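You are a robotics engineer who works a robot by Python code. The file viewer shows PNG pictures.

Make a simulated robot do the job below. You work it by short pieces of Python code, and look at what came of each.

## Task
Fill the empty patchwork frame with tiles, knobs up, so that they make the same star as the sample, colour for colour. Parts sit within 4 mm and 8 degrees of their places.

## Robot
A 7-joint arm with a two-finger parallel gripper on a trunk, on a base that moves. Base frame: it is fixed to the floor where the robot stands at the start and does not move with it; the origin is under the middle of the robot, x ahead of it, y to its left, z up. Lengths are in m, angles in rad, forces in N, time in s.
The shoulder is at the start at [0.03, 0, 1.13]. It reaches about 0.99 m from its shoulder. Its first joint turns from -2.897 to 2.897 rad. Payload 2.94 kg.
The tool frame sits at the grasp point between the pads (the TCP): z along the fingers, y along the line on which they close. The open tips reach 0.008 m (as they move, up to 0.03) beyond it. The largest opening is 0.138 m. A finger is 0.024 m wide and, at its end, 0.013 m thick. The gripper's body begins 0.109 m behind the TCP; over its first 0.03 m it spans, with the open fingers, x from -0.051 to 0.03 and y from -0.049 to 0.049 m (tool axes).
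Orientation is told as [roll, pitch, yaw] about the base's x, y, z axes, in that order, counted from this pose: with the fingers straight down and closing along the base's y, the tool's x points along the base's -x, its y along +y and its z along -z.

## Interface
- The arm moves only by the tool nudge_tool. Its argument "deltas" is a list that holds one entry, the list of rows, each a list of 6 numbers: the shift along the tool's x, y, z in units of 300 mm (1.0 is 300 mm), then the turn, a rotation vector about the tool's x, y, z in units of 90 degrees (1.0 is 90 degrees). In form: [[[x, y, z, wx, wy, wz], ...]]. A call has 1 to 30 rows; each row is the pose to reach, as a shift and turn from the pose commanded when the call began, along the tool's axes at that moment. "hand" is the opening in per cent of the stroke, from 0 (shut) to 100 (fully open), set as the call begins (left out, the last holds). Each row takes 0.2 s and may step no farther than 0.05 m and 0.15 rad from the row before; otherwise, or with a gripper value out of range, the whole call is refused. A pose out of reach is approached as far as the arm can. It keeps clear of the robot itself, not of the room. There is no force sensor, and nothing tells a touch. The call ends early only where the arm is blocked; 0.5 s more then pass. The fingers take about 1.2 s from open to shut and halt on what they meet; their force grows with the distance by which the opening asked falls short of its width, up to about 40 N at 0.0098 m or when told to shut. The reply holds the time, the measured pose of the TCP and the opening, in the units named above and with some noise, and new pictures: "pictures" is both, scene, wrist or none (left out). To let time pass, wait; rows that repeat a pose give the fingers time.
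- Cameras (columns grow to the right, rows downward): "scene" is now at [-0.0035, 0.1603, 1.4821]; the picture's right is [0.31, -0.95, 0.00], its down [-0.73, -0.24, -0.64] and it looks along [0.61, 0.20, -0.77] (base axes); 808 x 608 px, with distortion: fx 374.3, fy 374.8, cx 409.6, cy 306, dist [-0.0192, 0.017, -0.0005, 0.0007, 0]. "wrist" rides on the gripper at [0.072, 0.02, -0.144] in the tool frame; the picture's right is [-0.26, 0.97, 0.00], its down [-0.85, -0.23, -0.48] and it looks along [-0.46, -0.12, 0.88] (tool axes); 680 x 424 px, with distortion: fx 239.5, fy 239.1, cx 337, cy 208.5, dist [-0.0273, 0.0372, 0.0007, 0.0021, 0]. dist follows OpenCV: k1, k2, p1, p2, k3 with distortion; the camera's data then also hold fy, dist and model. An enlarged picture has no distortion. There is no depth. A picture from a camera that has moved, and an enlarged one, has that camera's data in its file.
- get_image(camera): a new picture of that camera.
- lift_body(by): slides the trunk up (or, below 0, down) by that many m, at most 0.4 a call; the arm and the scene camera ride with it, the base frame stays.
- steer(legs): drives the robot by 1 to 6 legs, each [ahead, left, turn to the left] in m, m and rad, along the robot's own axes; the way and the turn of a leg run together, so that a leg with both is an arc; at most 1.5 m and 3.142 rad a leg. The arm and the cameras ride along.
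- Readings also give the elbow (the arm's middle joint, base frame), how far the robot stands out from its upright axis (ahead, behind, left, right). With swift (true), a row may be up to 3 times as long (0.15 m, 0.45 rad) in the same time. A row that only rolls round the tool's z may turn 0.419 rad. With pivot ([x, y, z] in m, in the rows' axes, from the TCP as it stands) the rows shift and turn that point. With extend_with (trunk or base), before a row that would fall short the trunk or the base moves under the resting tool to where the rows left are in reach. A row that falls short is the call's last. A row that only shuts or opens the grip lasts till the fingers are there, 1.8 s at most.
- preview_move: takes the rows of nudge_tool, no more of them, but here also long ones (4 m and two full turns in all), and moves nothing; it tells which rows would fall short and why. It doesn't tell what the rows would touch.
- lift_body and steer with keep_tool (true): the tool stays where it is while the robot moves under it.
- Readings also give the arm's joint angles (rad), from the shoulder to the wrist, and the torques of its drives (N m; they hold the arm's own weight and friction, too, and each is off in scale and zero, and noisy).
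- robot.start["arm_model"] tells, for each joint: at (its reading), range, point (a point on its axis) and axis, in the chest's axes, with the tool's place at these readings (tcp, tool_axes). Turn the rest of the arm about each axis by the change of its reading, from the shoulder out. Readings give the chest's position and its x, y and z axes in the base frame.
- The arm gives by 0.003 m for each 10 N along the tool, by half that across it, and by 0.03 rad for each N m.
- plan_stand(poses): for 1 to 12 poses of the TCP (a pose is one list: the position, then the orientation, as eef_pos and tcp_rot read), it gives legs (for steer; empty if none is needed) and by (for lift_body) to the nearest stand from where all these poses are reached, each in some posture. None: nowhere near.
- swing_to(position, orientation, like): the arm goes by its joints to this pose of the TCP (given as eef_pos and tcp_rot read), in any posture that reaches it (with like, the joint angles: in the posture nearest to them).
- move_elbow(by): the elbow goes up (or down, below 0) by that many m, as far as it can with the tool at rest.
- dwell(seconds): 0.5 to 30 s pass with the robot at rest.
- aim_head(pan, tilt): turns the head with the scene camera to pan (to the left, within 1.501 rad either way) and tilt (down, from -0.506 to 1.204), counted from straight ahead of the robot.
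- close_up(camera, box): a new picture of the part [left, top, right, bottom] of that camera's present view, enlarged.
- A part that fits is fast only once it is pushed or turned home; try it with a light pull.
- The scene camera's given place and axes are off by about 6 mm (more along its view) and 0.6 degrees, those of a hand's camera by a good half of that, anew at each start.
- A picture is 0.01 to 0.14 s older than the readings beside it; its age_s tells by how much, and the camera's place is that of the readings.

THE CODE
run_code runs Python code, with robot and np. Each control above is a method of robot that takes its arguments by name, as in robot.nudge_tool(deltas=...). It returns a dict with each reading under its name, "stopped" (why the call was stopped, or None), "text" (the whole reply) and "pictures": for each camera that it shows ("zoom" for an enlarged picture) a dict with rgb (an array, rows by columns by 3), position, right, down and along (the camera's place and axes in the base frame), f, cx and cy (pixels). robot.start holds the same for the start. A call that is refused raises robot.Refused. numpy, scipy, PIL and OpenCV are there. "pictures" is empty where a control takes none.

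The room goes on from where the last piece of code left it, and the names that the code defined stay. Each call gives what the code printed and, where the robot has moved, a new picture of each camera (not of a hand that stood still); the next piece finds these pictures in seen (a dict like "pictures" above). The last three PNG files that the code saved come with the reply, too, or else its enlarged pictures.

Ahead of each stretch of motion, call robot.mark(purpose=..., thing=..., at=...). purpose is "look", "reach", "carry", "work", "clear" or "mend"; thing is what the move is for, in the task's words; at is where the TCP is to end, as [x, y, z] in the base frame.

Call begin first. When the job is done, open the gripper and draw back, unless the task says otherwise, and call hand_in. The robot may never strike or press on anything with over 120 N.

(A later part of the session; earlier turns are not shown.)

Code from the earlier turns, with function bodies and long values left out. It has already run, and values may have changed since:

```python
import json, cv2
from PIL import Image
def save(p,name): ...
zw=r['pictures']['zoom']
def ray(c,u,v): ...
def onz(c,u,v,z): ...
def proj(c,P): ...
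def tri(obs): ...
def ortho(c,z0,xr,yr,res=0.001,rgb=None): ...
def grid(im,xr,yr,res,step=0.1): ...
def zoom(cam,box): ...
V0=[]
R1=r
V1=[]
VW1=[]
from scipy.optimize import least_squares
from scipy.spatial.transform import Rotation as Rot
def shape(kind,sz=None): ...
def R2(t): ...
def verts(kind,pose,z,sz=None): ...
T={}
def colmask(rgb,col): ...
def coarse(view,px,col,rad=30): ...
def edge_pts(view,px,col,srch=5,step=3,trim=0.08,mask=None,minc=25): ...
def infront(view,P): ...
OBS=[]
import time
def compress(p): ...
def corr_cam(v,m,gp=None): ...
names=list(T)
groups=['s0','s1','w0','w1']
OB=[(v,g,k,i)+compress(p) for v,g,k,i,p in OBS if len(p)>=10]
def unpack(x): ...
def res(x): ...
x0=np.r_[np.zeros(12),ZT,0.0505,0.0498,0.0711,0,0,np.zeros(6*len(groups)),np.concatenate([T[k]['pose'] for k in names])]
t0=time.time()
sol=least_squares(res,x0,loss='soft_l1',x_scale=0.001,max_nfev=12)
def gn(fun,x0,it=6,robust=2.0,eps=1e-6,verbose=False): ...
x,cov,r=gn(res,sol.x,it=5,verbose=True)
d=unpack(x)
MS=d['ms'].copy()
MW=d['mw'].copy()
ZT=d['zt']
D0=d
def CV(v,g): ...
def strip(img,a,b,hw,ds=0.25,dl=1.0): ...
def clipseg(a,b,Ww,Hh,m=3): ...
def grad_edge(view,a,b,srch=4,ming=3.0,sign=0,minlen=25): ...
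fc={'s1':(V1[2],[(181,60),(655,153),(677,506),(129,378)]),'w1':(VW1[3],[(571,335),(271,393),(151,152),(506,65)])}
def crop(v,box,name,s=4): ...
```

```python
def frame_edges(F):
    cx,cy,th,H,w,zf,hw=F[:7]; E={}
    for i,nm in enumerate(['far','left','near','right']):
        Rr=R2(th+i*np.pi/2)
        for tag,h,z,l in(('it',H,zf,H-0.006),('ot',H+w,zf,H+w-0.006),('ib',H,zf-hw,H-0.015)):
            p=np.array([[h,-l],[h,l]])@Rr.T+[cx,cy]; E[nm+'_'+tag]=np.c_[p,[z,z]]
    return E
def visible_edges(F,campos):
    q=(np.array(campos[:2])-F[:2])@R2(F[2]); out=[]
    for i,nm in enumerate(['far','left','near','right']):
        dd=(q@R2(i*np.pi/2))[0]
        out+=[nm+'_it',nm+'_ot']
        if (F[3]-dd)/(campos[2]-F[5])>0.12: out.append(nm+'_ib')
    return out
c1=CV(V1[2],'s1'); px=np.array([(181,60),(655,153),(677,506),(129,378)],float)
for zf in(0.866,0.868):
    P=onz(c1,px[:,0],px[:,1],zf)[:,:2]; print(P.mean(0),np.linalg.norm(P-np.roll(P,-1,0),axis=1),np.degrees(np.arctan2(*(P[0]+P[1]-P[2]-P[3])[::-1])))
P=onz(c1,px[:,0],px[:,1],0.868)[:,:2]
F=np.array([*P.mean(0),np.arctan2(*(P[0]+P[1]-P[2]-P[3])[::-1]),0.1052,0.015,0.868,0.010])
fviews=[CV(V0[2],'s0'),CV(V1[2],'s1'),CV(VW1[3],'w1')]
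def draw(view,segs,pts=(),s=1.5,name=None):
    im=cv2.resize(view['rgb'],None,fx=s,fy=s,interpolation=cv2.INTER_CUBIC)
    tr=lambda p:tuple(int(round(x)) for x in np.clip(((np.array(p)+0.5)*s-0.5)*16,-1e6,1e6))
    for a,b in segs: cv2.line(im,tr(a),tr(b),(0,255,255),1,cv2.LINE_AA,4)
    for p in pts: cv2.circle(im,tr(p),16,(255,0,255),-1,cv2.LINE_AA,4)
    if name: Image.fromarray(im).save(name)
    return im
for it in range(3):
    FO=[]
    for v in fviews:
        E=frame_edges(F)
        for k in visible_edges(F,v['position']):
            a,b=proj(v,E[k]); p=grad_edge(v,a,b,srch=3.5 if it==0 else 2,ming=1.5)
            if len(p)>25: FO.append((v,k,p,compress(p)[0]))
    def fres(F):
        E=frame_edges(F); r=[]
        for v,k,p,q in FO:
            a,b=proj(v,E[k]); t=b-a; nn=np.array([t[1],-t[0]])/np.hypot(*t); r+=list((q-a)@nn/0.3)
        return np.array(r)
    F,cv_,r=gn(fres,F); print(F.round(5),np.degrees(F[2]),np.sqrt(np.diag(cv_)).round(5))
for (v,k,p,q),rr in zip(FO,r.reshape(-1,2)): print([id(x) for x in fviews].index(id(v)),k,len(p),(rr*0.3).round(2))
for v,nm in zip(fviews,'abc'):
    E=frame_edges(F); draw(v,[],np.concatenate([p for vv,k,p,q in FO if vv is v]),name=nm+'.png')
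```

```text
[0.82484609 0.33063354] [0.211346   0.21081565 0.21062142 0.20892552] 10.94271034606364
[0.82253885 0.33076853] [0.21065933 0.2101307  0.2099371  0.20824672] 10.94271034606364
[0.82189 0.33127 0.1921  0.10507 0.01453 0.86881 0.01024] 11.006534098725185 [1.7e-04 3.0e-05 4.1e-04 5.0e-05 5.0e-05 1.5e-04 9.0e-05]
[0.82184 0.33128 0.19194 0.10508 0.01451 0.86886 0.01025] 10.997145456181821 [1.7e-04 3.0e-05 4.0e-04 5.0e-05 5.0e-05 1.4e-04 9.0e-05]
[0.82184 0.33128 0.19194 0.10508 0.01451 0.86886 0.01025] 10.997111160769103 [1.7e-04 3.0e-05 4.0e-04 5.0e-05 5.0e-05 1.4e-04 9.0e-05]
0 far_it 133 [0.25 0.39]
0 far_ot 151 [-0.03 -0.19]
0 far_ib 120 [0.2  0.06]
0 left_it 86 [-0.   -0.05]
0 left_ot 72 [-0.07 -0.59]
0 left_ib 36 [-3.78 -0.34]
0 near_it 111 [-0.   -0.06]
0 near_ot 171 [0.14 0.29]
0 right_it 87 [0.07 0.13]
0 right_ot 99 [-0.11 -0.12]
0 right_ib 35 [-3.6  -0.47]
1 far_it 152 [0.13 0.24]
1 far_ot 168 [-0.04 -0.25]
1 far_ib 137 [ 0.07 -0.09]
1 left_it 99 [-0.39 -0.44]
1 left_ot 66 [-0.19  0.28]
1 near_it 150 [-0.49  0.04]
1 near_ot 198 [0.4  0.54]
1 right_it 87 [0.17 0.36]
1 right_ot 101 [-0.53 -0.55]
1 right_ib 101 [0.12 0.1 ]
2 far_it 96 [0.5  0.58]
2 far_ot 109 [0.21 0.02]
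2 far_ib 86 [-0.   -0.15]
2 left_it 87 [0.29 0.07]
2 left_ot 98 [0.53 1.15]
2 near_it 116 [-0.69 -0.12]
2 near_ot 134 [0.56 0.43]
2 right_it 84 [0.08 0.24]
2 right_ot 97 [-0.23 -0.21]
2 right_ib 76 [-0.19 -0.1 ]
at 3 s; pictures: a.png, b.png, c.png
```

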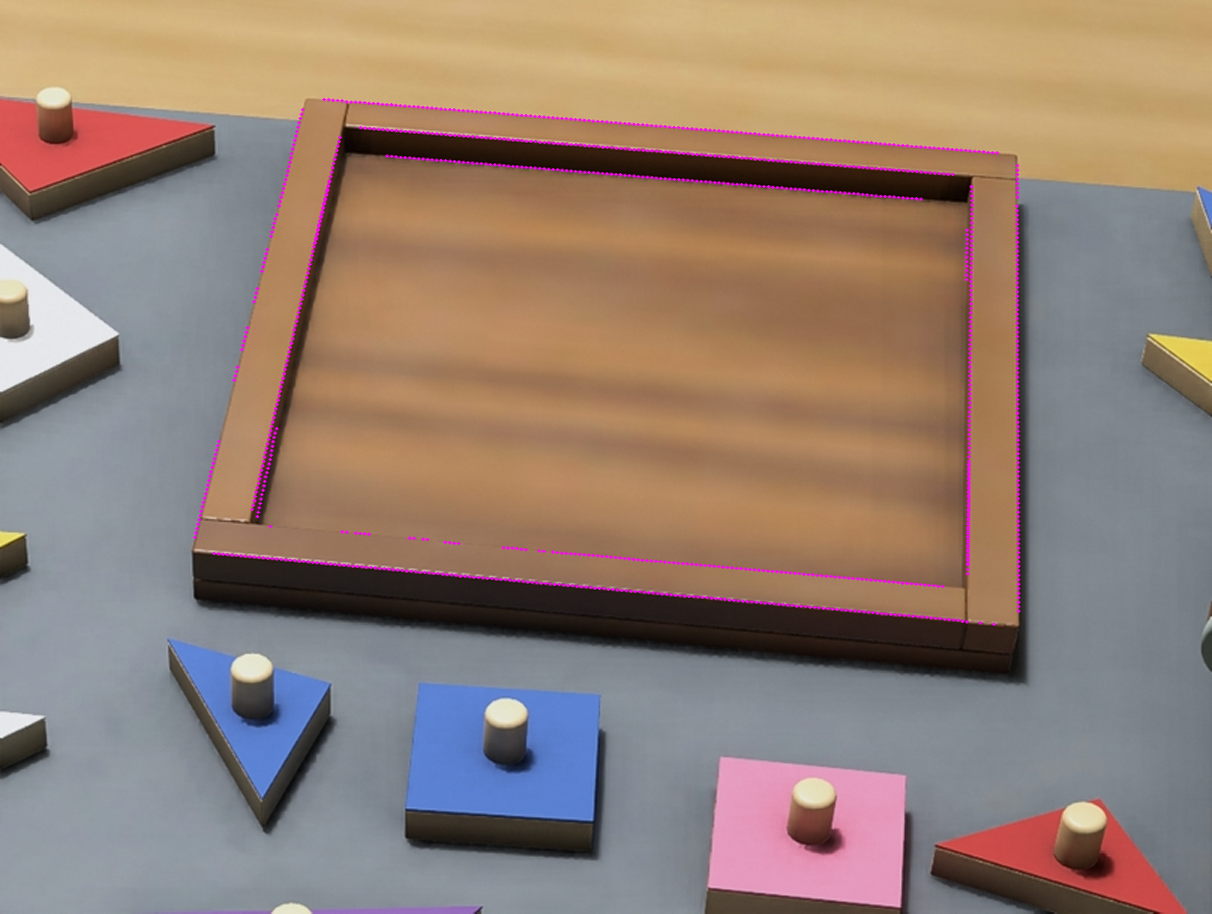

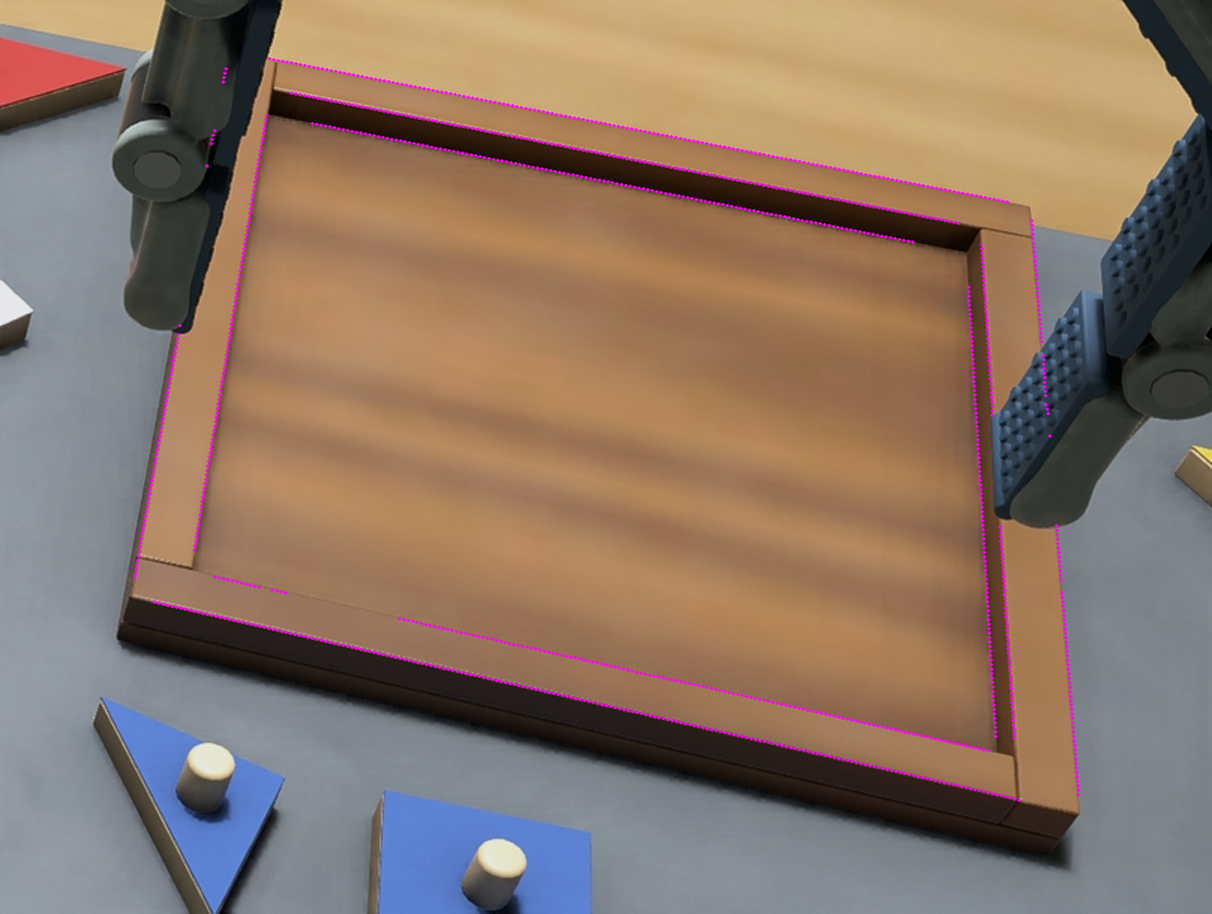

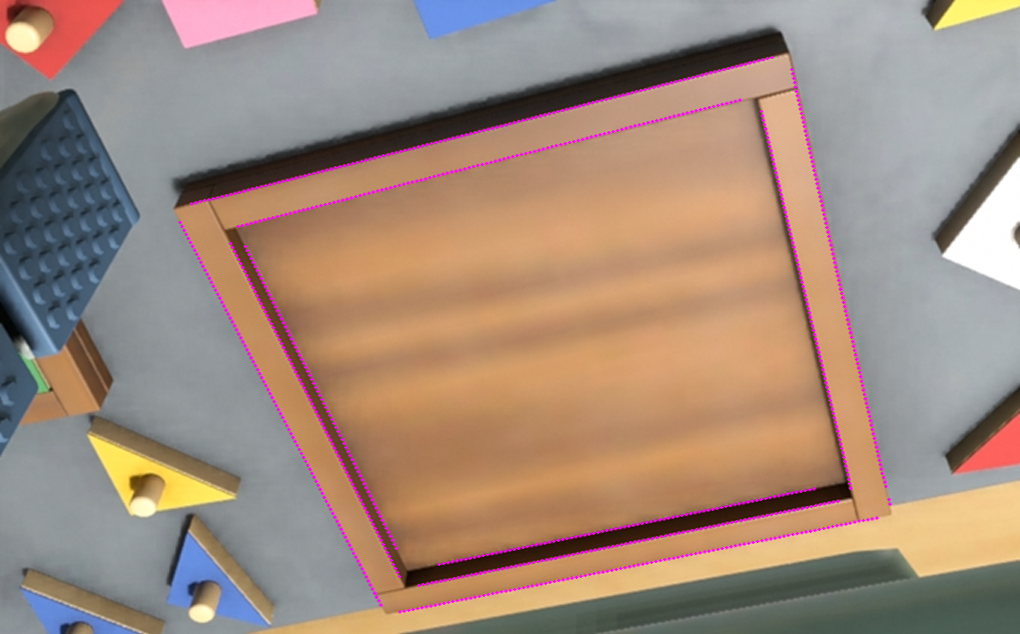

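```python
am=robot.start['arm_model']; Q0=np.array(am['at']); AX=np.array(am['axis']); AX/=np.linalg.norm(AX,axis=1,keepdims=True); PT=np.array(am['point'])
M0=np.eye(4); U_,_,Vt_=np.linalg.svd(np.array(am['tool_axes']).T); M0[:3,:3]=U_@Vt_; M0[:3,3]=am['tcp']
def fk(q,chest=None):
    Tm=np.eye(4)
    for i in range(7):
        Rm=Rot.from_rotvec(AX[i]*(q[i]-Q0[i])).as_matrix(); A=np.eye(4); A[:3,:3]=Rm; A[:3,3]=PT[i]-Rm@PT[i]; Tm=Tm@A
    Tm=Tm@M0
    return Tm if chest is None else chest@Tm
def chest_of(r):
    A=np.eye(4); A[:3,:3]=np.array(r['chest axes']).T; A[:3,3]=r['chest position']; return A
CH=chest_of(R1); SH=(CH@[0.03,0,0,1])[:3]; print('shoulder',SH, fk(R1['joint angles'],CH).round(4))
for q4 in (0.035,0.2,0.4,0.6,0.8,1.0):
    q=Q0.copy(); q[3]=q4; Tm=fk(q); print(q4,np.linalg.norm(Tm[:3,3]-0.272*Tm[:3,2]-[0.03,0,0]).round(4))
R0=np.diag([-1.,1,-1])
def rot(phi,al): return Rot.from_euler('xyz',[0,-al,phi]).as_matrix()@R0
TIP=0.030
def gpoint(al,c=0.0025):
    """tile top centre in the tool frame"""
    s=np.interp(abs(al),[0,np.radians(15)],[0.012,0.007]); sg=1 if al>=0 else -1
    Rm=rot(0,al); return np.array([0.012*sg,0,TIP])+Rm.T@np.array([s*sg,0,-c])
def toolpose(G,phi,al,g=None):
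    A=np.eye(4); A[:3,:3]=rot(phi,al); A[:3,3]=np.array(G)-A[:3,:3]@(gpoint(al) if g is None else g); return A
def wristd(A): return np.linalg.norm(A[:3,3]-0.272*A[:3,2]-SH)
U=0.05240
SL={'nl':('K',-1.5,1.5,0),'fr':('K',1.5,-1.5,0),'fl':('G',1.5,1.5,0),'nr':('G',-1.5,-1.5,0),
'Wf':('W',5/3,0,180),'Wn':('W',-5/3,0,0),'Wl':('W',0,5/3,-90),'Wr':('W',0,-5/3,90),
'Bf':('B',4/3,2/3,135),'Rf':('R',4/3,-2/3,-135),'Rl':('R',2/3,4/3,-45),'Bl':('B',-2/3,4/3,-135),
'Rn':('R',-4/3,2/3,45),'Bn':('B',-4/3,-2/3,-45),'Rr':('R',-2/3,-4/3,135),'Br':('B',2/3,-4/3,45),
'Yf':('Y',2/3,0,180),'Yn':('Y',-2/3,0,0),'Pl':('P',0,2/3,-90),'Pr':('P',0,-2/3,90)}
def slot(s):
    c,a,b,t=SL[s]; return np.r_[F[:2]+R2(F[2])@np.array([a,b])*U,F[2]+np.radians(t)]
wrap=lambda a:(a+np.pi)%(2*np.pi)-np.pi
def plan(k,s,dmax=0.672):
    p=T[k]['pose']; q=slot(s); best=None
    for m in (range(4) if T[k]['kind']=='q' else [0]):
        dl=wrap(q[2]-p[2]+m*np.pi/2)
        a1=np.arctan2(*(p[:2]-SH[:2])[::-1]); a2=np.arctan2(*(q[:2]-SH[:2])[::-1])
        for al in np.radians(np.arange(0,41,2)):
            for ph in np.radians(np.arange(-120,121,5)):
                d1=wristd(toolpose([*p[:2],ZT+0.03],ph,al)); d2=wristd(toolpose([*q[:2],ZT+0.04],ph+dl,al))
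                if max(d1,d2)>dmax: continue
                cost=(np.degrees(al)/8)**2+(wrap(ph-a1)**2+wrap(ph+dl-a2)**2)*1.5+abs(dl)*0.5
                if best is None or cost<best[0]: best=(cost,ph,al,dl,d1,d2)
    return best
import itertools
PL={}
for col in 'KGWBRYP':
    ts=[k for k in T if k[0]==col and k[1].isdigit()]; ss=[s for s in SL if SL[s][0]==col]
    B={(k,s):plan(k,s) for k in ts for s in ss}
    bp=min(itertools.permutations(ss),key=lambda pm:sum(B[k,s][0] if B[k,s] else 1e3 for k,s in zip(ts,pm)))
    for k,s in zip(ts,bp):
        b=B[k,s]; PL[k]=dict(slot=s,phi=b[1],al=b[2],dl=b[3]); print(k,s,'phi %.0f al %.0f turn %.0f'%tuple(np.degrees(b[1:4])),np.round(b[4:],3))
```

```text
shoulder [0.175059 0.227133 1.129209] [[-9.8530e-01 -1.7130e-01  1.1000e-03  5.5910e-01]
 [-1.7130e-01  9.8530e-01 -2.0000e-04  3.5020e-01]
 [-1.1000e-03 -3.0000e-04 -1.0000e+00  1.1099e+00]
 [ 0.0000e+00  0.0000e+00  0.0000e+00  1.0000e+00]]
0.035 0.7111
0.2 0.7133
0.4 0.7094
0.6 0.6985
0.8 0.6806
1.0 0.6559
K1 fr phi 10 al 16 turn 11 [0.646 0.669]
K2 nl phi 10 al 0 turn 0 [0.464 0.584]
G1 nr phi 35 al 0 turn -24 [0.537 0.59 ]
G2 fl phi 30 al 14 turn -6 [0.366 0.672]
W1 Wr phi 60 al 0 turn -89 [0.49  0.668]
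W2 Wf phi 25 al 32 turn -3 [0.668 0.592]
W3 Wl phi 25 al 0 turn -3 [0.669 0.663]
W4 Wn phi 70 al 0 turn -89 [0.648 0.573]
B1 Bf phi 25 al 12 turn -9 [0.573 0.67 ]
B2 Bl phi 55 al 0 turn -76 [0.49  0.627]
B3 Bn phi -20 al 22 turn 36 [0.67  0.484]
B4 Br phi -20 al 28 turn 94 [0.67  0.663]
R1 Rr phi 25 al 0 turn 1 [0.477 0.631]
R2 Rf phi 100 al 14 turn -119 [0.507 0.669]
R3 Rn phi 0 al 0 turn 3 [0.405 0.59 ]
R4 Rl phi -10 al 28 turn 3 [0.669 0.568]
Y1 Yf phi 20 al 6 turn -2 [0.538 0.665]
Y2 Yn phi -35 al 20 turn 97 [0.672 0.569]
P1 Pr phi 55 al 20 turn -90 [0.67 0.59]
P2 Pl phi -25 al 0 turn 81 [0.394 0.659]
at 3 s; pictures: none, as the robot has not moved
```

```python
C=np.eye(4); C[:3,:3]=rot(0.171,0); C[:3,3]=[0.5597,0.3507,1.1098]
LOG=[]
def rel(A,B):
    D=np.linalg.inv(A)@B; return [float(x) for x in np.r_[D[:3,3]/0.3,Rot.from_matrix(D[:3,:3]).as_rotvec()/(np.pi/2)]]
def meas(r):
    A=np.eye(4); A[:3,:3]=Rot.from_euler('xyz',r['tcp_rot']).as_matrix()@R0; A[:3,3]=r['eef_pos']; return A
def dist(A,B): return np.linalg.norm(A[:3,3]-B[:3,3]),Rot.from_matrix(A[:3,:3].T@B[:3,:3]).magnitude()
def resample(poses,vmax=0.044,wmax=0.135,a0=0.30,a1=0.22):
    """dense poses -> rows, easing in and out"""
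    ds=np.array([max(l/vmax,a/wmax,1e-9) for l,a in (dist(p,q) for p,q in zip(poses[:-1],poses[1:]))]); s=np.r_[0,np.cumsum(ds)]; L=s[-1]
    g=np.linspace(0,L,2000); v=np.minimum(1,np.minimum(np.sqrt(2*a0*g*1.6+0.01),np.sqrt(2*a1*(L-g)*1.6+0.004))); tt=np.r_[0,np.cumsum(np.diff(g)/(0.5*(v[1:]+v[:-1])))]
    N=int(np.ceil(tt[-1])); ss=np.interp(np.arange(1,N+1)*tt[-1]/N,tt,g); out=[]
    for x in ss:
        i=min(np.searchsorted(s,x,side='right')-1,len(ds)-1); f=min((x-s[i])/ds[i],1); p,q=poses[i],poses[i+1]; A=np.eye(4)
        A[:3,3]=p[:3,3]*(1-f)+q[:3,3]*f; A[:3,:3]=p[:3,:3]@Rot.from_rotvec(f*Rot.from_matrix(p[:3,:3].T@q[:3,:3]).as_rotvec()).as_matrix(); out.append(A)
    out[-1]=poses[-1]; return out
def go(rows,hand=None,check=True,**kw):
    global C,RD
    dl=[rel(C,A) for A in rows]
    if check:
        t=robot.preview_move(deltas=[dl])['text']
        if 'every row is in reach' not in t: raise RuntimeError(t)
    if hand is not None: kw['hand']=hand
    r=robot.nudge_tool(deltas=[dl],**kw); C=rows[-1].copy(); RD=r; M=meas(r)
    e=M[:3,3]-C[:3,3]; w=Rot.from_matrix(M[:3,:3]@C[:3,:3].T).as_rotvec()
    LOG.append((C.copy(),{k:v for k,v in r.items() if k not in('pictures','text')}))
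    print(f"t {r['t']} rows {len(rows)} err mm {np.round(e*1000,1)} mrad {np.round(w*1000,1)} open {r['opening']} q {r['joint angles']} chest z {r['chest position'][2]}"+(f" STOPPED {r['stopped']}" if r['stopped'] else ''))
    if r['stopped']: print(r['text']); raise RuntimeError('stopped')
    return r
def blend(A,B,f):
    M=np.eye(4); M[:3,3]=A[:3,3]*(1-f)+B[:3,3]*f; M[:3,:3]=A[:3,:3]@Rot.from_rotvec(f*Rot.from_matrix(A[:3,:3].T@B[:3,:3]).as_rotvec()).as_matrix(); return M
k='K2'; p=T[k]['pose']; phi=np.radians(10)
B=toolpose([p[0],p[1],ZT+0.034],phi,0)
dense=[]
for s in np.linspace(0,1,60):
    M=blend(C,B,1-(1-s)**2); M[2,3]=C[2,3]+(B[2,3]-C[2,3])*s; dense.append(M)
rows=resample(dense); print(np.array([A[:3,3] for A in rows]).round(3))
OPEN=15
robot.mark(purpose='reach',thing='pink square tile',at=[float(x) for x in B[:3,3]])
r=go(rows,hand=OPEN); print(r['text'])
```

```text
[[0.566 0.341 1.102]
 [0.579 0.319 1.084]
 [0.596 0.291 1.058]
 [0.611 0.266 1.028]
 [0.624 0.246 0.995]
 [0.631 0.234 0.961]
 [0.633 0.23  0.938]
 [0.634 0.23  0.929]]
t 4.6 rows 8 err mm [ 1.5  1.5 -1.8] mrad [ 3.3 -1.4  2.5] open 0.0208 q [0.056, 0.48, -0.14, 1.922, 0.096, 0.744, -0.251] chest z 1.1305
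t: 4.6
eef_pos: [0.6351, 0.2312, 0.9269]
tcp_rot: [0.003, -0.002, 0.177]
opening: 0.0208
joint angles: [0.056, 0.48, -0.14, 1.922, 0.096, 0.744, -0.251]
joint torques: [0.19, -15.99, -0.7, -5.81, -0.07, -0.14, 0.07]
elbow: [0.3732, 0.2434, 1.4306]
joints allow a turn about the tool's z of: [4.014, -3.665]
trunk travel left (down, up): [-0.35, 0.104]
robot x, y, heading: [0.1488, 0.2221, 0.174]
stands out: [0.533, 0.283, 0.283, 0.283]
chest position: [0.1468, 0.2243, 1.1305]
chest axes: [[0.9852, 0.1711, 0.0], [-0.1711, 0.9852, 0.0], [0.0, 0.0, 1.0]]
head pan, tilt: [0.319, 0.876]
at 5 s; pictures: scene, wrist
```

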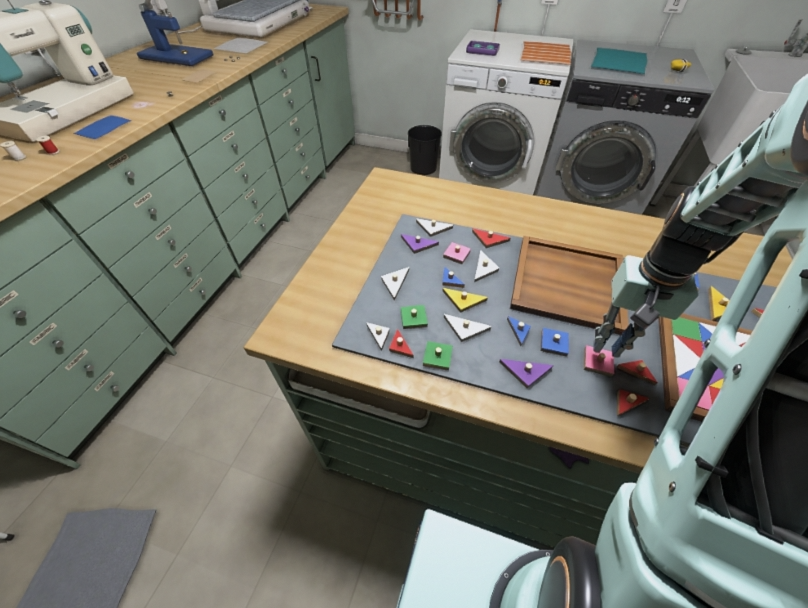

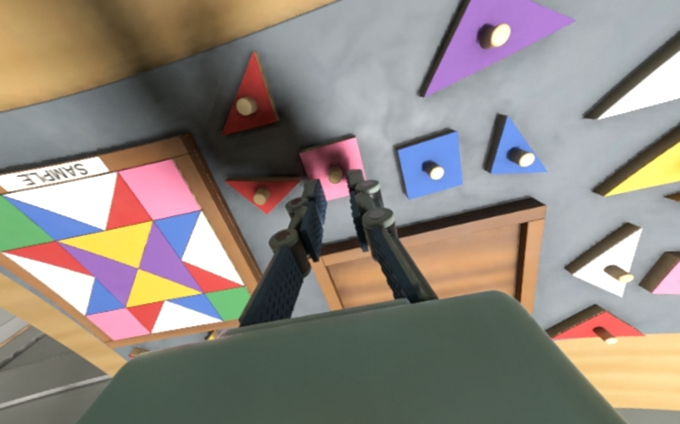

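```python
zA=zoom('wrist',[277,135,391,206]); save(zA,'a.png'); print({k:v for k,v in zA.items() if k!='rgb'})
zB=zoom('scene',[540,290,675,392]); save(zB,'b.png'); print({k:v for k,v in zB.items() if k!='rgb'})
zC=zoom('wrist',[200,40,560,265]); save(zC,'c.png'); print({k:v for k,v in zC.items() if k!='rgb'})
```

```text
{'position': array([0.5599, 0.2375, 1.0701]), 'right': array([0.0905, 0.9959, 0.002 ]), 'down': array([ 0.875 , -0.0804,  0.4775]), 'along': array([ 0.4757, -0.0414, -0.8787]), 'f': 1418.3, 'cx': 358.4, 'cy': 438.3, 'age_s': 0.053}
{'position': array([0.1157, 0.3806, 1.4821]), 'right': array([ 0.472 , -0.8816,  0.    ]), 'down': array([-0.6776, -0.3629, -0.6396]), 'along': array([ 0.5639,  0.3019, -0.7687]), 'f': 2224.3, 'cx': -776.0, 'cy': 95.2, 'age_s': 0.029}
{'position': array([0.5599, 0.2375, 1.0701]), 'right': array([0.0905, 0.9959, 0.002 ]), 'down': array([ 0.875 , -0.0804,  0.4775]), 'along': array([ 0.4757, -0.0414, -0.8787]), 'f': 447.8, 'cx': 263.1, 'cy': 317.0, 'age_s': 0.053}
at 5 s; pictures: a.png, b.png, c.png
```

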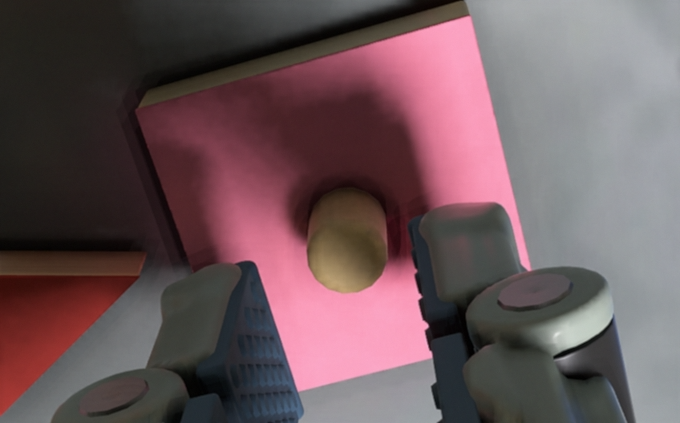

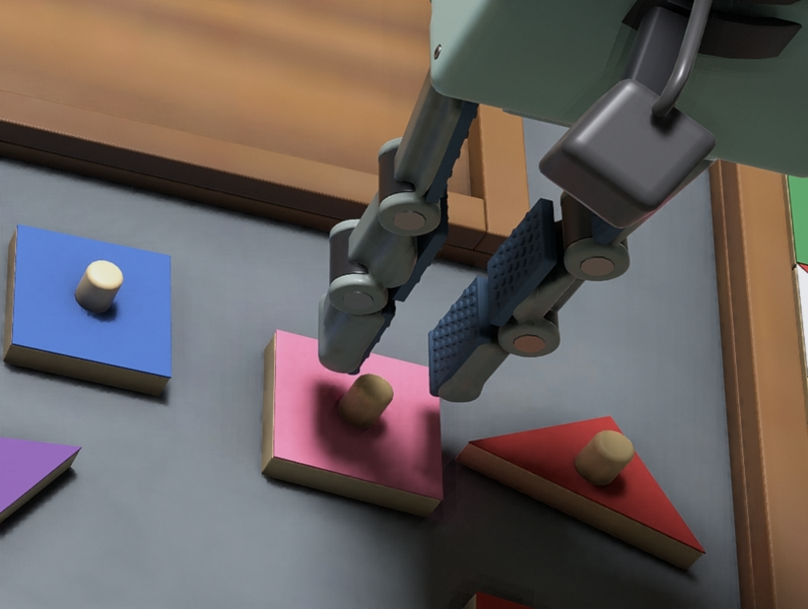

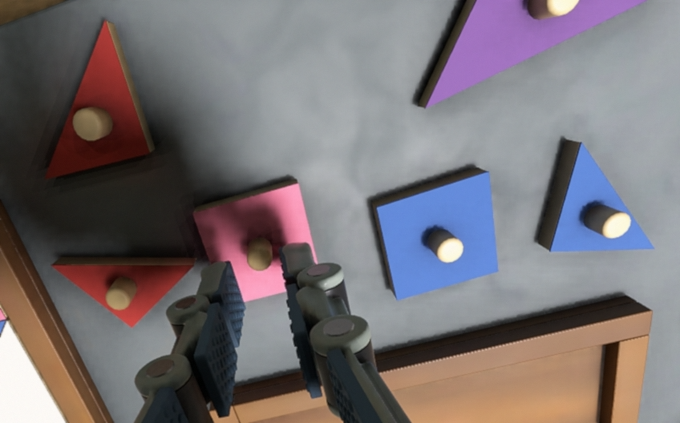

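```python
def hsv_of(a):
    h=cv2.cvtColor(np.clip(a,0,255).astype(np.float32)/255,cv2.COLOR_RGB2HSV); return h[...,0],h[...,1],h[...,2]
def cls(a,col):
    H,S,V=hsv_of(a); hd=lambda h0:np.abs((H-h0+180)%360-180)
    if col=='R': return (hd(0)<11)&(S>0.5)&(V>0.22)
    if col=='K': return (hd(333)<17)&(S>0.15)&(S<0.66)&(V>0.25)
    if col=='P': return (hd(277)<20)&(S>0.22)&(V>0.2)
    if col=='B': return (hd(221)<13)&(S>0.42)&(V>0.3)
    if col=='G': return (hd(128)<24)&(S>0.28)&(V>0.2)
    if col=='Y': return (hd(48)<9)&(S>0.58)&(V>0.33)
    if col=='W': return (S<0.17)&(V>0.42)
def tile_edge(view,a,b,cen,col,srch=4,trim=0.06,occ=None):
    img=view.get('f32')
    if img is None: img=view['f32']=view['rgb'].astype(np.float32)
    L=np.linalg.norm(b-a); t=(b-a)/L
    if np.array([t[1],-t[0]])@(a-cen)<0: a,b=b,a; t=-t
    tr=max(trim*L,7); c=clipseg(a+t*tr,b-t*tr,img.shape[1],img.shape[0]); Z=np.zeros((0,2))
    if L<2*tr+15 or c is None or np.linalg.norm(c[1]-c[0])<15: return Z
    a,b=c; st,u,s,t,nn,ok=strip(img,a,b,srch+7)
    st=cv2.blur(st,(1,3)); sm=cv2.GaussianBlur(st,(0,0),sigmaX=2.0,sigmaY=0.5); G=np.linalg.norm(np.gradient(sm,axis=1),axis=2)*4
    va=cls(sm,col); vin=np.roll(va,10,1)&np.roll(va,16,1); vout=np.roll(va,-10,1)
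    if col=='W':
        V=sm.max(2); vout=vout&(np.roll(V,-10,1)>0.86*np.roll(V,10,1))
    sc=np.sqrt(np.minimum(G,40))*(vin&~vout)*ok[:,None]
    idx=np.arange(len(u)); w=(u-u.mean())/max(u[-1],1)*2; inner=np.where(np.abs(s)<=srch)[0]; best=(-1,); ms=min(srch,4)
    for sl in np.arange(-ms,ms+.01,0.25):
        sh=np.round(sl*w/0.25).astype(int); q=sc[idx[:,None],np.clip(inner[None]+sh[:,None],0,len(s)-1)].sum(0); j=q.argmax()
        if q[j]>best[0]: best=(q[j],inner[j]+sh)
    pts=[]
    for i in range(1,len(u),3):
        k=best[1][i]
        if k<19 or k>len(s)-15 or sc[i,k]<1.5: continue
        pr=st[i]; ins=pr[k-16:k-9].mean(0); ou=pr[k+8:k+13].mean(0); dv=ou-ins
        if dv@dv<20**2: continue
        f=(pr-ins)@dv/(dv@dv); j=np.where((f[k-9:k+9]<0.5)&(f[k-8:k+10]>=0.5))[0]
        if len(j)==0: continue
        j=j[0]+k-9; pts.append((u[i],s[j]+0.25*(0.5-f[j])/(f[j+1]-f[j]),s[k]))
    if len(pts)<6: return Z
    pts=np.array(pts); keep=np.abs(pts[:,1]-pts[:,2]-np.median(pts[:,1]-pts[:,2]))<1.0
    for th_ in(0.7,0.5,0.45):
        if keep.sum()<6: return Z
        co=np.polyfit(pts[keep,0],pts[keep,1],1); keep=np.abs(np.polyval(co,pts[:,0])-pts[:,1])<th_
    if keep.sum()<6: return Z
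    pts=pts[keep]; return a+pts[:,:1]*t+pts[:,1:2]*nn
def camT(v):
    A=np.eye(4); M=np.array([v['right'],v['down'],v['along']]).T; U_,_,Vt=np.linalg.svd(M); A[:3,:3]=U_@Vt; A[:3,3]=v['position']; return A
def se3(m):
    A=np.eye(4); A[:3,:3]=Rot.from_rotvec(m[:3]).as_matrix(); A[:3,3]=m[3:6]; return A
def pj(v,Tc,P):
    q=(np.asarray(P)-Tc[:3,3])@Tc[:3,:3]; return q[...,:2]/np.maximum(q[...,2:],1e-3)*v['f']+[v['cx'],v['cy']]
def withT(v,Tc):
    o=dict(v); o['right'],o['down'],o['along']=Tc[:3,:3].T; o['position']=Tc[:3,3]; return o
for k in T: T[k]['z']=ZT
def tverts(k): return verts(T[k]['kind'],T[k]['pose'],T[k]['z'])
def find_tile(vs,Tc,P,col,srch,minn=8):
    out=[]
    for v in vs:
        if ((P-Tc[:3,3])@Tc[:3,2]).min()<0.03: continue
        px=pj(v,Tc,P); Hh,Ww=v['rgb'].shape[:2]
        if px[:,0].max()<0 or px[:,1].max()<0 or px[:,0].min()>Ww or px[:,1].min()>Hh: continue
        for i in range(len(px)):
            p=tile_edge(v,px[i],px[(i+1)%len(px)],px.mean(0),col,srch)
            if len(p)>=minn: out.append((v,i,p,compress(p)[0]))
    return out
def eres(v,Tc,A,B,q):
    a,b=pj(v,Tc,np.array([A,B])); t=b-a; return (q-a)@np.array([t[1],-t[0]])/np.hypot(*t)
def wt(p): return min(1,np.sqrt(len(p)/30))/0.3
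def locate(vs,Tc0,tiles,frame=True,srchs=(12,4,2.5),prior=(0.01,0.005),show=False):
    """camera pose from mapped tiles and the frame"""
    m=np.zeros(6)
    for it,sr in enumerate(srchs):
        Tc=Tc0@se3(m); O=[]
        for k in tiles:
            P=tverts(k)
            for v,i,p,q in find_tile(vs,Tc,P,T[k]['col'],sr): O.append((v,P[i],P[(i+1)%len(P)],q,wt(p),k,i,p))
        if frame and (it>0 or not tiles):
            E=frame_edges(F)
            for e in visible_edges(F,Tc[:3,3]):
                for v in vs:
                    if ((E[e]-Tc[:3,3])@Tc[:3,2]).min()<0.02: continue
                    a,b=pj(v,Tc,E[e]); p=grad_edge(v,a,b,srch=min(sr,6),ming=2.0)
                    if len(p)>=20: O.append((v,E[e][0],E[e][1],compress(p)[0],wt(p)*0.5,'F',e,p))
        def f(m):
            Tc=Tc0@se3(m); return np.concatenate([eres(o[0],Tc,o[1],o[2],o[3])*o[4] for o in O]+[m[:3]/prior[0],m[3:]/prior[1]])
        m,cov,r=gn(f,m,it=6)
    rr=np.array([np.abs(eres(o[0],Tc0@se3(m),o[1],o[2],o[3])).max() for o in O])
    if show: print('edges',len(O),'median px',np.median(rr).round(2),'bad',[(o[5],o[6],round(x,1)) for o,x in zip(O,rr) if x>1],'m',m.round(4),'sd',np.sqrt(np.diag(cov)).round(5))
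    return Tc0@se3(m),O
def wrist_set(boxes): return [zoom('wrist',b) for b in boxes]
t0=time.time()
WS=[zA]+wrist_set([[200,40,400,165],[380,0,600,137],[380,100,600,237],[200,140,400,265],[480,190,680,350]])
print(time.time()-t0)
Tw,Ow=locate(WS,camT(WS[0])@se3(MW),list(T),show=True)
SS=[zB]+[zoom('scene',b) for b in([350,280,500,392],[370,205,520,317],[495,230,645,342],[490,305,660,432])]
Ts,Os=locate(SS,camT(SS[0])@se3(MS),list(T),show=True)
print(time.time()-t0)
crop(zA,(130,180,560,423),'a.png',3); crop(zB,(300,260,580,440),'b.png',4)
```

```text
4.978444814682007
edges 52 median px 0.29 bad [('F', 'left_ib', np.float64(4.8))] m [ 0.0003  0.0018 -0.001  -0.0006 -0.0006 -0.0004] sd [3.8e-04 2.5e-04 1.1e-04 6.0e-05 9.0e-05 5.0e-05]
edges 111 median px 0.2 bad [('RL', 2, np.float64(2.3)), ('B2', 1, np.float64(1.7)), ('K2', 0, np.float64(1.3)), ('K2', 0, np.float64(1.1))] m [-0.0001 -0.0002  0.0001  0.0001 -0.0001 -0.0001] sd [1.6e-04 2.4e-04 9.0e-05 2.0e-04 1.4e-04 9.0e-05]
17.834162950515747
at 5 s; pictures: a.png, b.png
```

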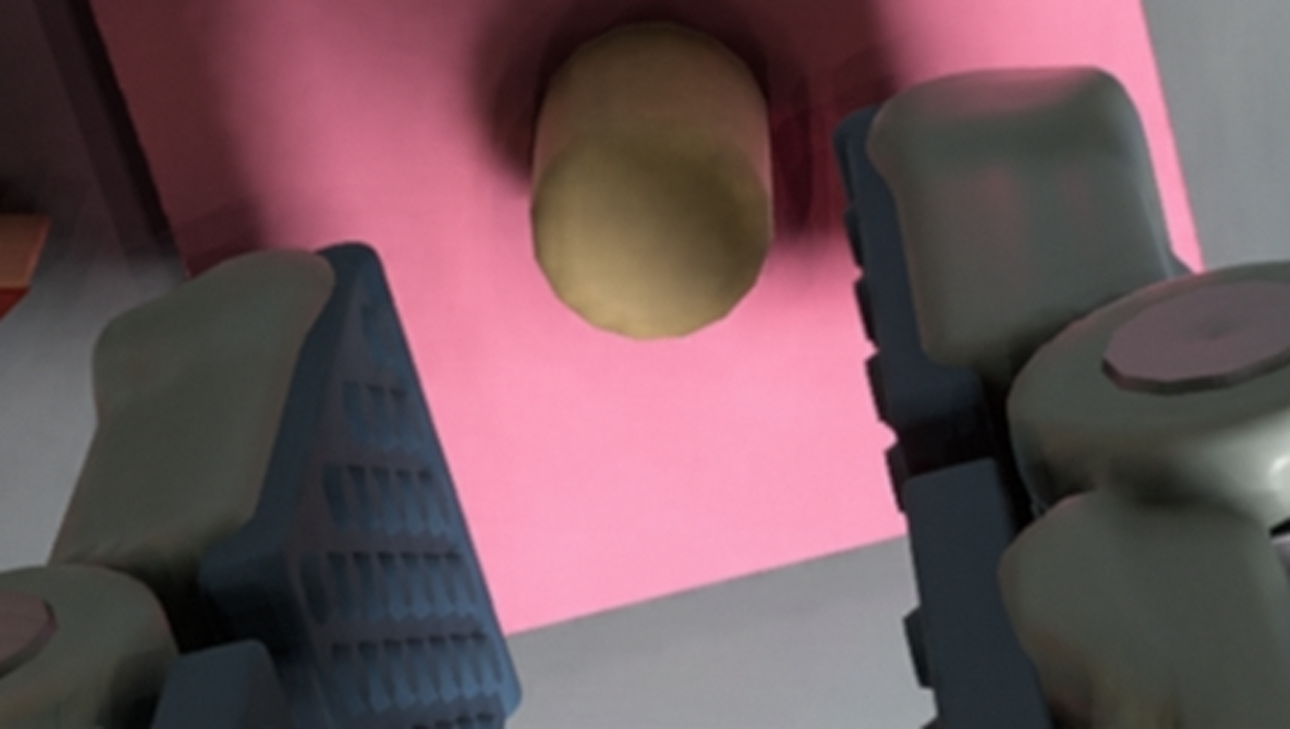

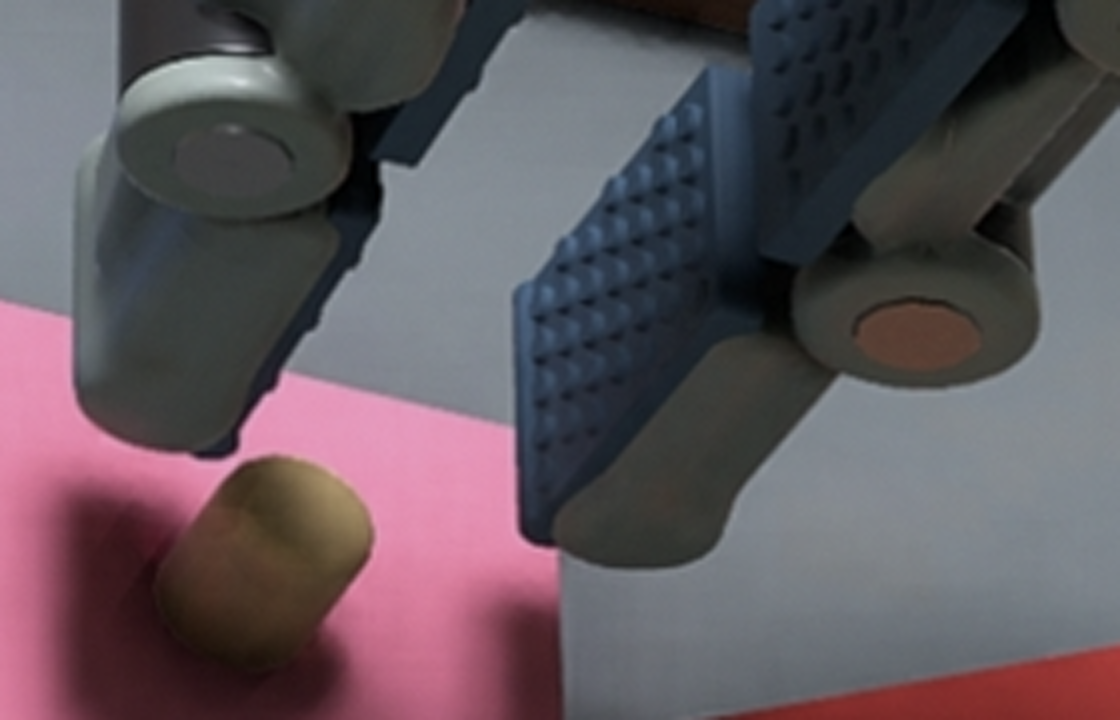

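```python
wA=withT(zA,Tw); sB=withT(zB,Ts)
pts=[]
for a,b in [((253.7,260.7),(429.4,395.1)),((304,413),(427.6,331.6)),((407.3,220.3),(359.1,374.1))]:
    P,e=tri([(wA,*a),(sB,*b)]); pts.append(P); print(P.round(4),np.round(e,5),'in C',(np.linalg.inv(C)@np.r_[P,1])[:3].round(4),'above tile',round(P[2]-ZT,4),'in cam',(np.linalg.inv(Tw)@np.r_[P,1])[:3].round(4))
print(np.linalg.norm(pts[0]-pts[1]),np.linalg.norm(pts[0]-pts[2]))
X=np.linalg.inv(C)@Tw; print(X.round(4))
print((np.linalg.inv(meas(RD))@Tw).round(4))
print((np.linalg.inv(meas(RD))@camT(zA)).round(4))
# knob width
a=onz(wA,130+531/3,180+210/3,ZT+0.013); b=onz(wA,130+774/3,180+215/3,ZT+0.013); print('knob dia',np.linalg.norm(a-b),(a+b)/2,T['K2']['pose'])
P,e=tri([(wA,130+652/3,180+222/3),(sB,300+305/4,260+508/4)]); print('knob top',P,P[2]-ZT,e)
```

```text
[0.6279 0.2173 0.8896] [0.00026 0.00026] in C [ 0.0078 -0.0112  0.0391] above tile 0.0274 in cam [-0.0145 -0.0243  0.1936]
[0.651  0.222  0.8913] [1.e-05 1.e-05] in C [-0.0158 -0.0106  0.0374] above tile 0.0291 in cam [-0.0078 -0.0036  0.2028]
[0.623  0.2387 0.8924] [0.00018 0.00018] in C [0.0089 0.0107 0.0363] above tile 0.0302 in cam [ 0.0063 -0.0289  0.1878]
0.023624823840297255 0.022133681055637823
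[[-0.2625 -0.8492 -0.4583  0.072 ]
 [ 0.9649 -0.2297 -0.127   0.0219]
 [ 0.0026 -0.4755  0.8797 -0.1427]
 [ 0.      0.      0.      1.    ]]
[[-0.2648 -0.8496 -0.4562  0.0734]
 [ 0.9643 -0.2304 -0.1308  0.0212]
 [ 0.006  -0.4745  0.8802 -0.1446]
 [ 0.      0.      0.      1.    ]]
[[-0.2644 -0.8481 -0.4592  0.0726]
 [ 0.9644 -0.2318 -0.1272  0.0199]
 [ 0.0014 -0.4765  0.8792 -0.1433]
 [ 0.      0.      0.      1.    ]]
knob dia 0.011890534395235188 [0.63317728 0.22978759 0.87521403] [0.63363268 0.2296582  0.18465853]
knob top [0.63225201 0.22979427 0.87882457] 0.016610541407185764 [np.float64(9.35862219711022e-05), np.float64(9.358622197099225e-05)]
at 5 s; pictures: none, as the robot has not moved
```

```python
for a,b in [((114,397),(300+917/4-.375,260+336/4-.375)),((535,291),(300+233/4-.375,260+158/4-.375))]:
    P,e=tri([(wA,*a),(sB,*b)]); print(P.round(4),np.round(e,5),'in C',(np.linalg.inv(C)@np.r_[P,1])[:3].round(4),'above tile',round(P[2]-ZT,4))
crop(VW1[1],(150,140,300,370),'a.png',4); crop(VW1[3],(0,40,130,260),'b.png',4)
crop(zB,(320,355,420,440),'c.png',10)
```

```text
[0.6289 0.2038 0.9267] [0.00011 0.00011] in C [ 0.0091 -0.0247  0.002 ] above tile 0.0645
[0.6195 0.2521 0.9285] [5.e-05 5.e-05] in C [0.0101 0.0245 0.0002] above tile 0.0663
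at 5 s; pictures: a.png, b.png, c.png
```

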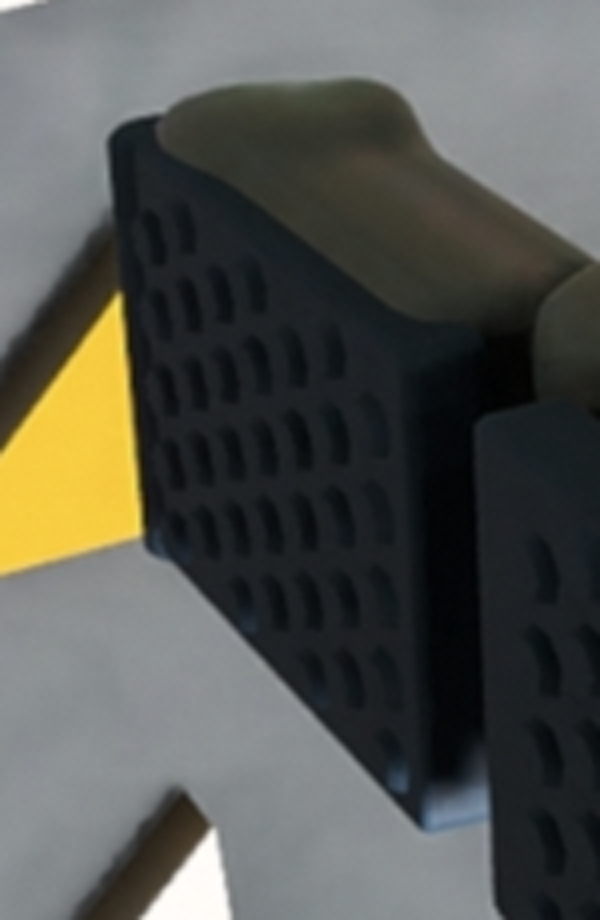

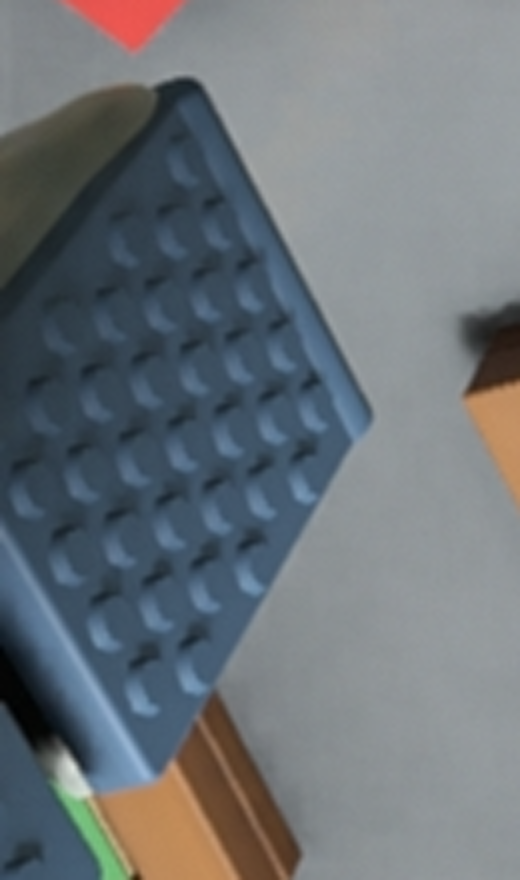

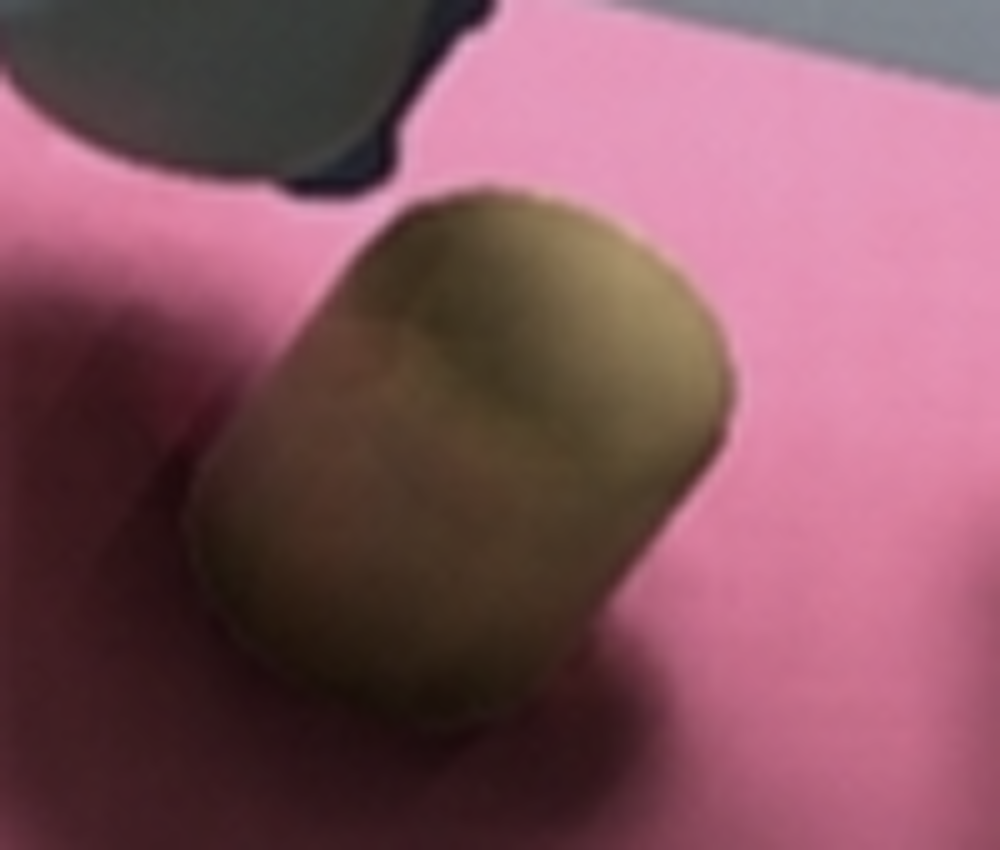

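```python
Rtc=X[:3,:3]
ob=[(VW1[1],(176.4,173.4),(1,1)),(VW1[1],(186.1,277.1),(-1,1)),(VW1[3],(48.9,59.1),(1,-1)),(VW1[3],(93.4,144.6),(-1,-1))]
for hy in (0.069,0.0697):
    def f(x):
        Tc=np.eye(4); Tc[:3,:3]=Rtc@Rot.from_rotvec(x[4:7]).as_matrix(); Tc[:3,3]=x[:3]
        return np.concatenate([pj(v,Tc,np.array([s[0]*x[3],s[1]*hy,0.008]))-p for v,p,s in ob]+[x[4:7]/0.004])
    x,cv_,r=gn(f,[0.072,0.02,-0.144,0.012,0,0,0],robust=0); print(hy,x.round(4),r.round(1))
    # closed-pose corners with this camera place
    Tc=np.eye(4); Tc[:3,:3]=Rtc@Rot.from_rotvec(x[4:7]).as_matrix(); Tc[:3,3]=x[:3]; vv=withT(zA,Tc)
    for z in (0.028,0.030,0.032,0.036): print('  ',z,[onz(vv,*p,z)[:2].round(4).tolist() for p in((253.7,260.7),(304,413),(407.3,220.3))])
```

```text
0.069 [ 7.520e-02  2.170e-02 -1.503e-01  1.190e-02 -1.000e-04  0.000e+00
 -8.000e-04] [ 0.1 -0.2 -0.2  0.1  0.2  0.2 -0.1 -0.1 -0.   0.  -0.2]
   0.028 [[0.012, -0.0105], [-0.0118, -0.0104], [0.0122, 0.0108]]
   0.03 [[0.0113, -0.0109], [-0.0128, -0.0108], [0.0115, 0.0106]]
   0.032 [[0.0106, -0.0112], [-0.0137, -0.0111], [0.0107, 0.0105]]
   0.036 [[0.0092, -0.0119], [-0.0157, -0.0118], [0.0093, 0.0103]]
0.0697 [ 7.600e-02  2.190e-02 -1.519e-01  1.200e-02 -1.000e-04  0.000e+00
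 -8.000e-04] [ 0.1 -0.2 -0.2  0.1  0.2  0.2 -0.1 -0.1 -0.   0.  -0.2]
   0.028 [[0.0122, -0.0106], [-0.0118, -0.0105], [0.0124, 0.0109]]
   0.03 [[0.0115, -0.0109], [-0.0128, -0.0108], [0.0116, 0.0108]]
   0.032 [[0.0108, -0.0113], [-0.0138, -0.0112], [0.0109, 0.0106]]
   0.036 [[0.0094, -0.012], [-0.0157, -0.0119], [0.0095, 0.0104]]
at 5 s; pictures: none, as the robot has not moved
```

```python
cen=T['K2']['pose'][:2]
for v,px in((wA,(130+652/3-.33,180+340/3-.33)),(sB,(320+660/10-.45,355+255/10-.45))):
    for h in(0.012,0.014,0.016): print(h,np.linalg.norm(onz(v,*px,ZT+h)[:2]-cen).round(4),end='; ')
    print()
XW=np.eye(4); XW[:3,:3]=Rtc; XW[:3,3]=[0.0755,0.0218,-0.151]
# rotation of the mount: mean over what was seen so far
cands=[(np.linalg.inv(C)@Tw)[:3,:3],(np.linalg.inv(meas(RD))@Tw)[:3,:3],rot(0,0).T@camT(CV(zw,'w0'))[:3,:3],rot(0.171,0).T@camT(CV(VW1[0],'w1'))[:3,:3]]
mR=Rot.from_matrix(cands).mean()
for c_ in cands: print((mR.inv()*Rot.from_matrix(c_)).as_rotvec().round(4))
XW[:3,:3]=mR.as_matrix(); TIP=0.029
TCP=Tw@np.linalg.inv(XW); print('tcp in map',TCP[:3,3].round(4),'cmd',C[:3,3].round(4),Rot.from_matrix(TCP[:3,:3]@C[:3,:3].T).as_rotvec().round(4))
print('knob in tool',(np.linalg.inv(TCP)@np.r_[cen,ZT,1]).round(4))
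for g,v,Cc in(('w0',zw,toolpose([0.4295,0.0548,1.11],0,0,g=np.zeros(3))),('w1',VW1[0],toolpose([0.5597,0.3507,1.1098],0.171,0,g=np.zeros(3)))):
    print(g,((camT(CV(v,g))@np.linalg.inv(XW))[:3,3]-Cc[:3,3]).round(4))
```

```text
0.012 0.0066; 0.014 0.0058; 0.016 0.005; 
0.012 0.0075; 0.014 0.0057; 0.016 0.004; 
[-0.0012  0.002   0.0006]
[-0.0001 -0.0022  0.0011]
[-0.0004 -0.0004 -0.0001]
[ 0.0017  0.0007 -0.0017]
tcp in map [0.6372 0.2306 0.9205] cmd [0.6336 0.2297 0.9287] [ 0.0019 -0.0014  0.0004]
knob in tool [ 3.80e-03 -4.00e-04  5.83e-02  1.00e+00]
w0 [ 0.0018  0.001  -0.0059]
w1 [ 0.0029  0.0006 -0.0058]
at 5 s; pictures: none, as the robot has not moved
```

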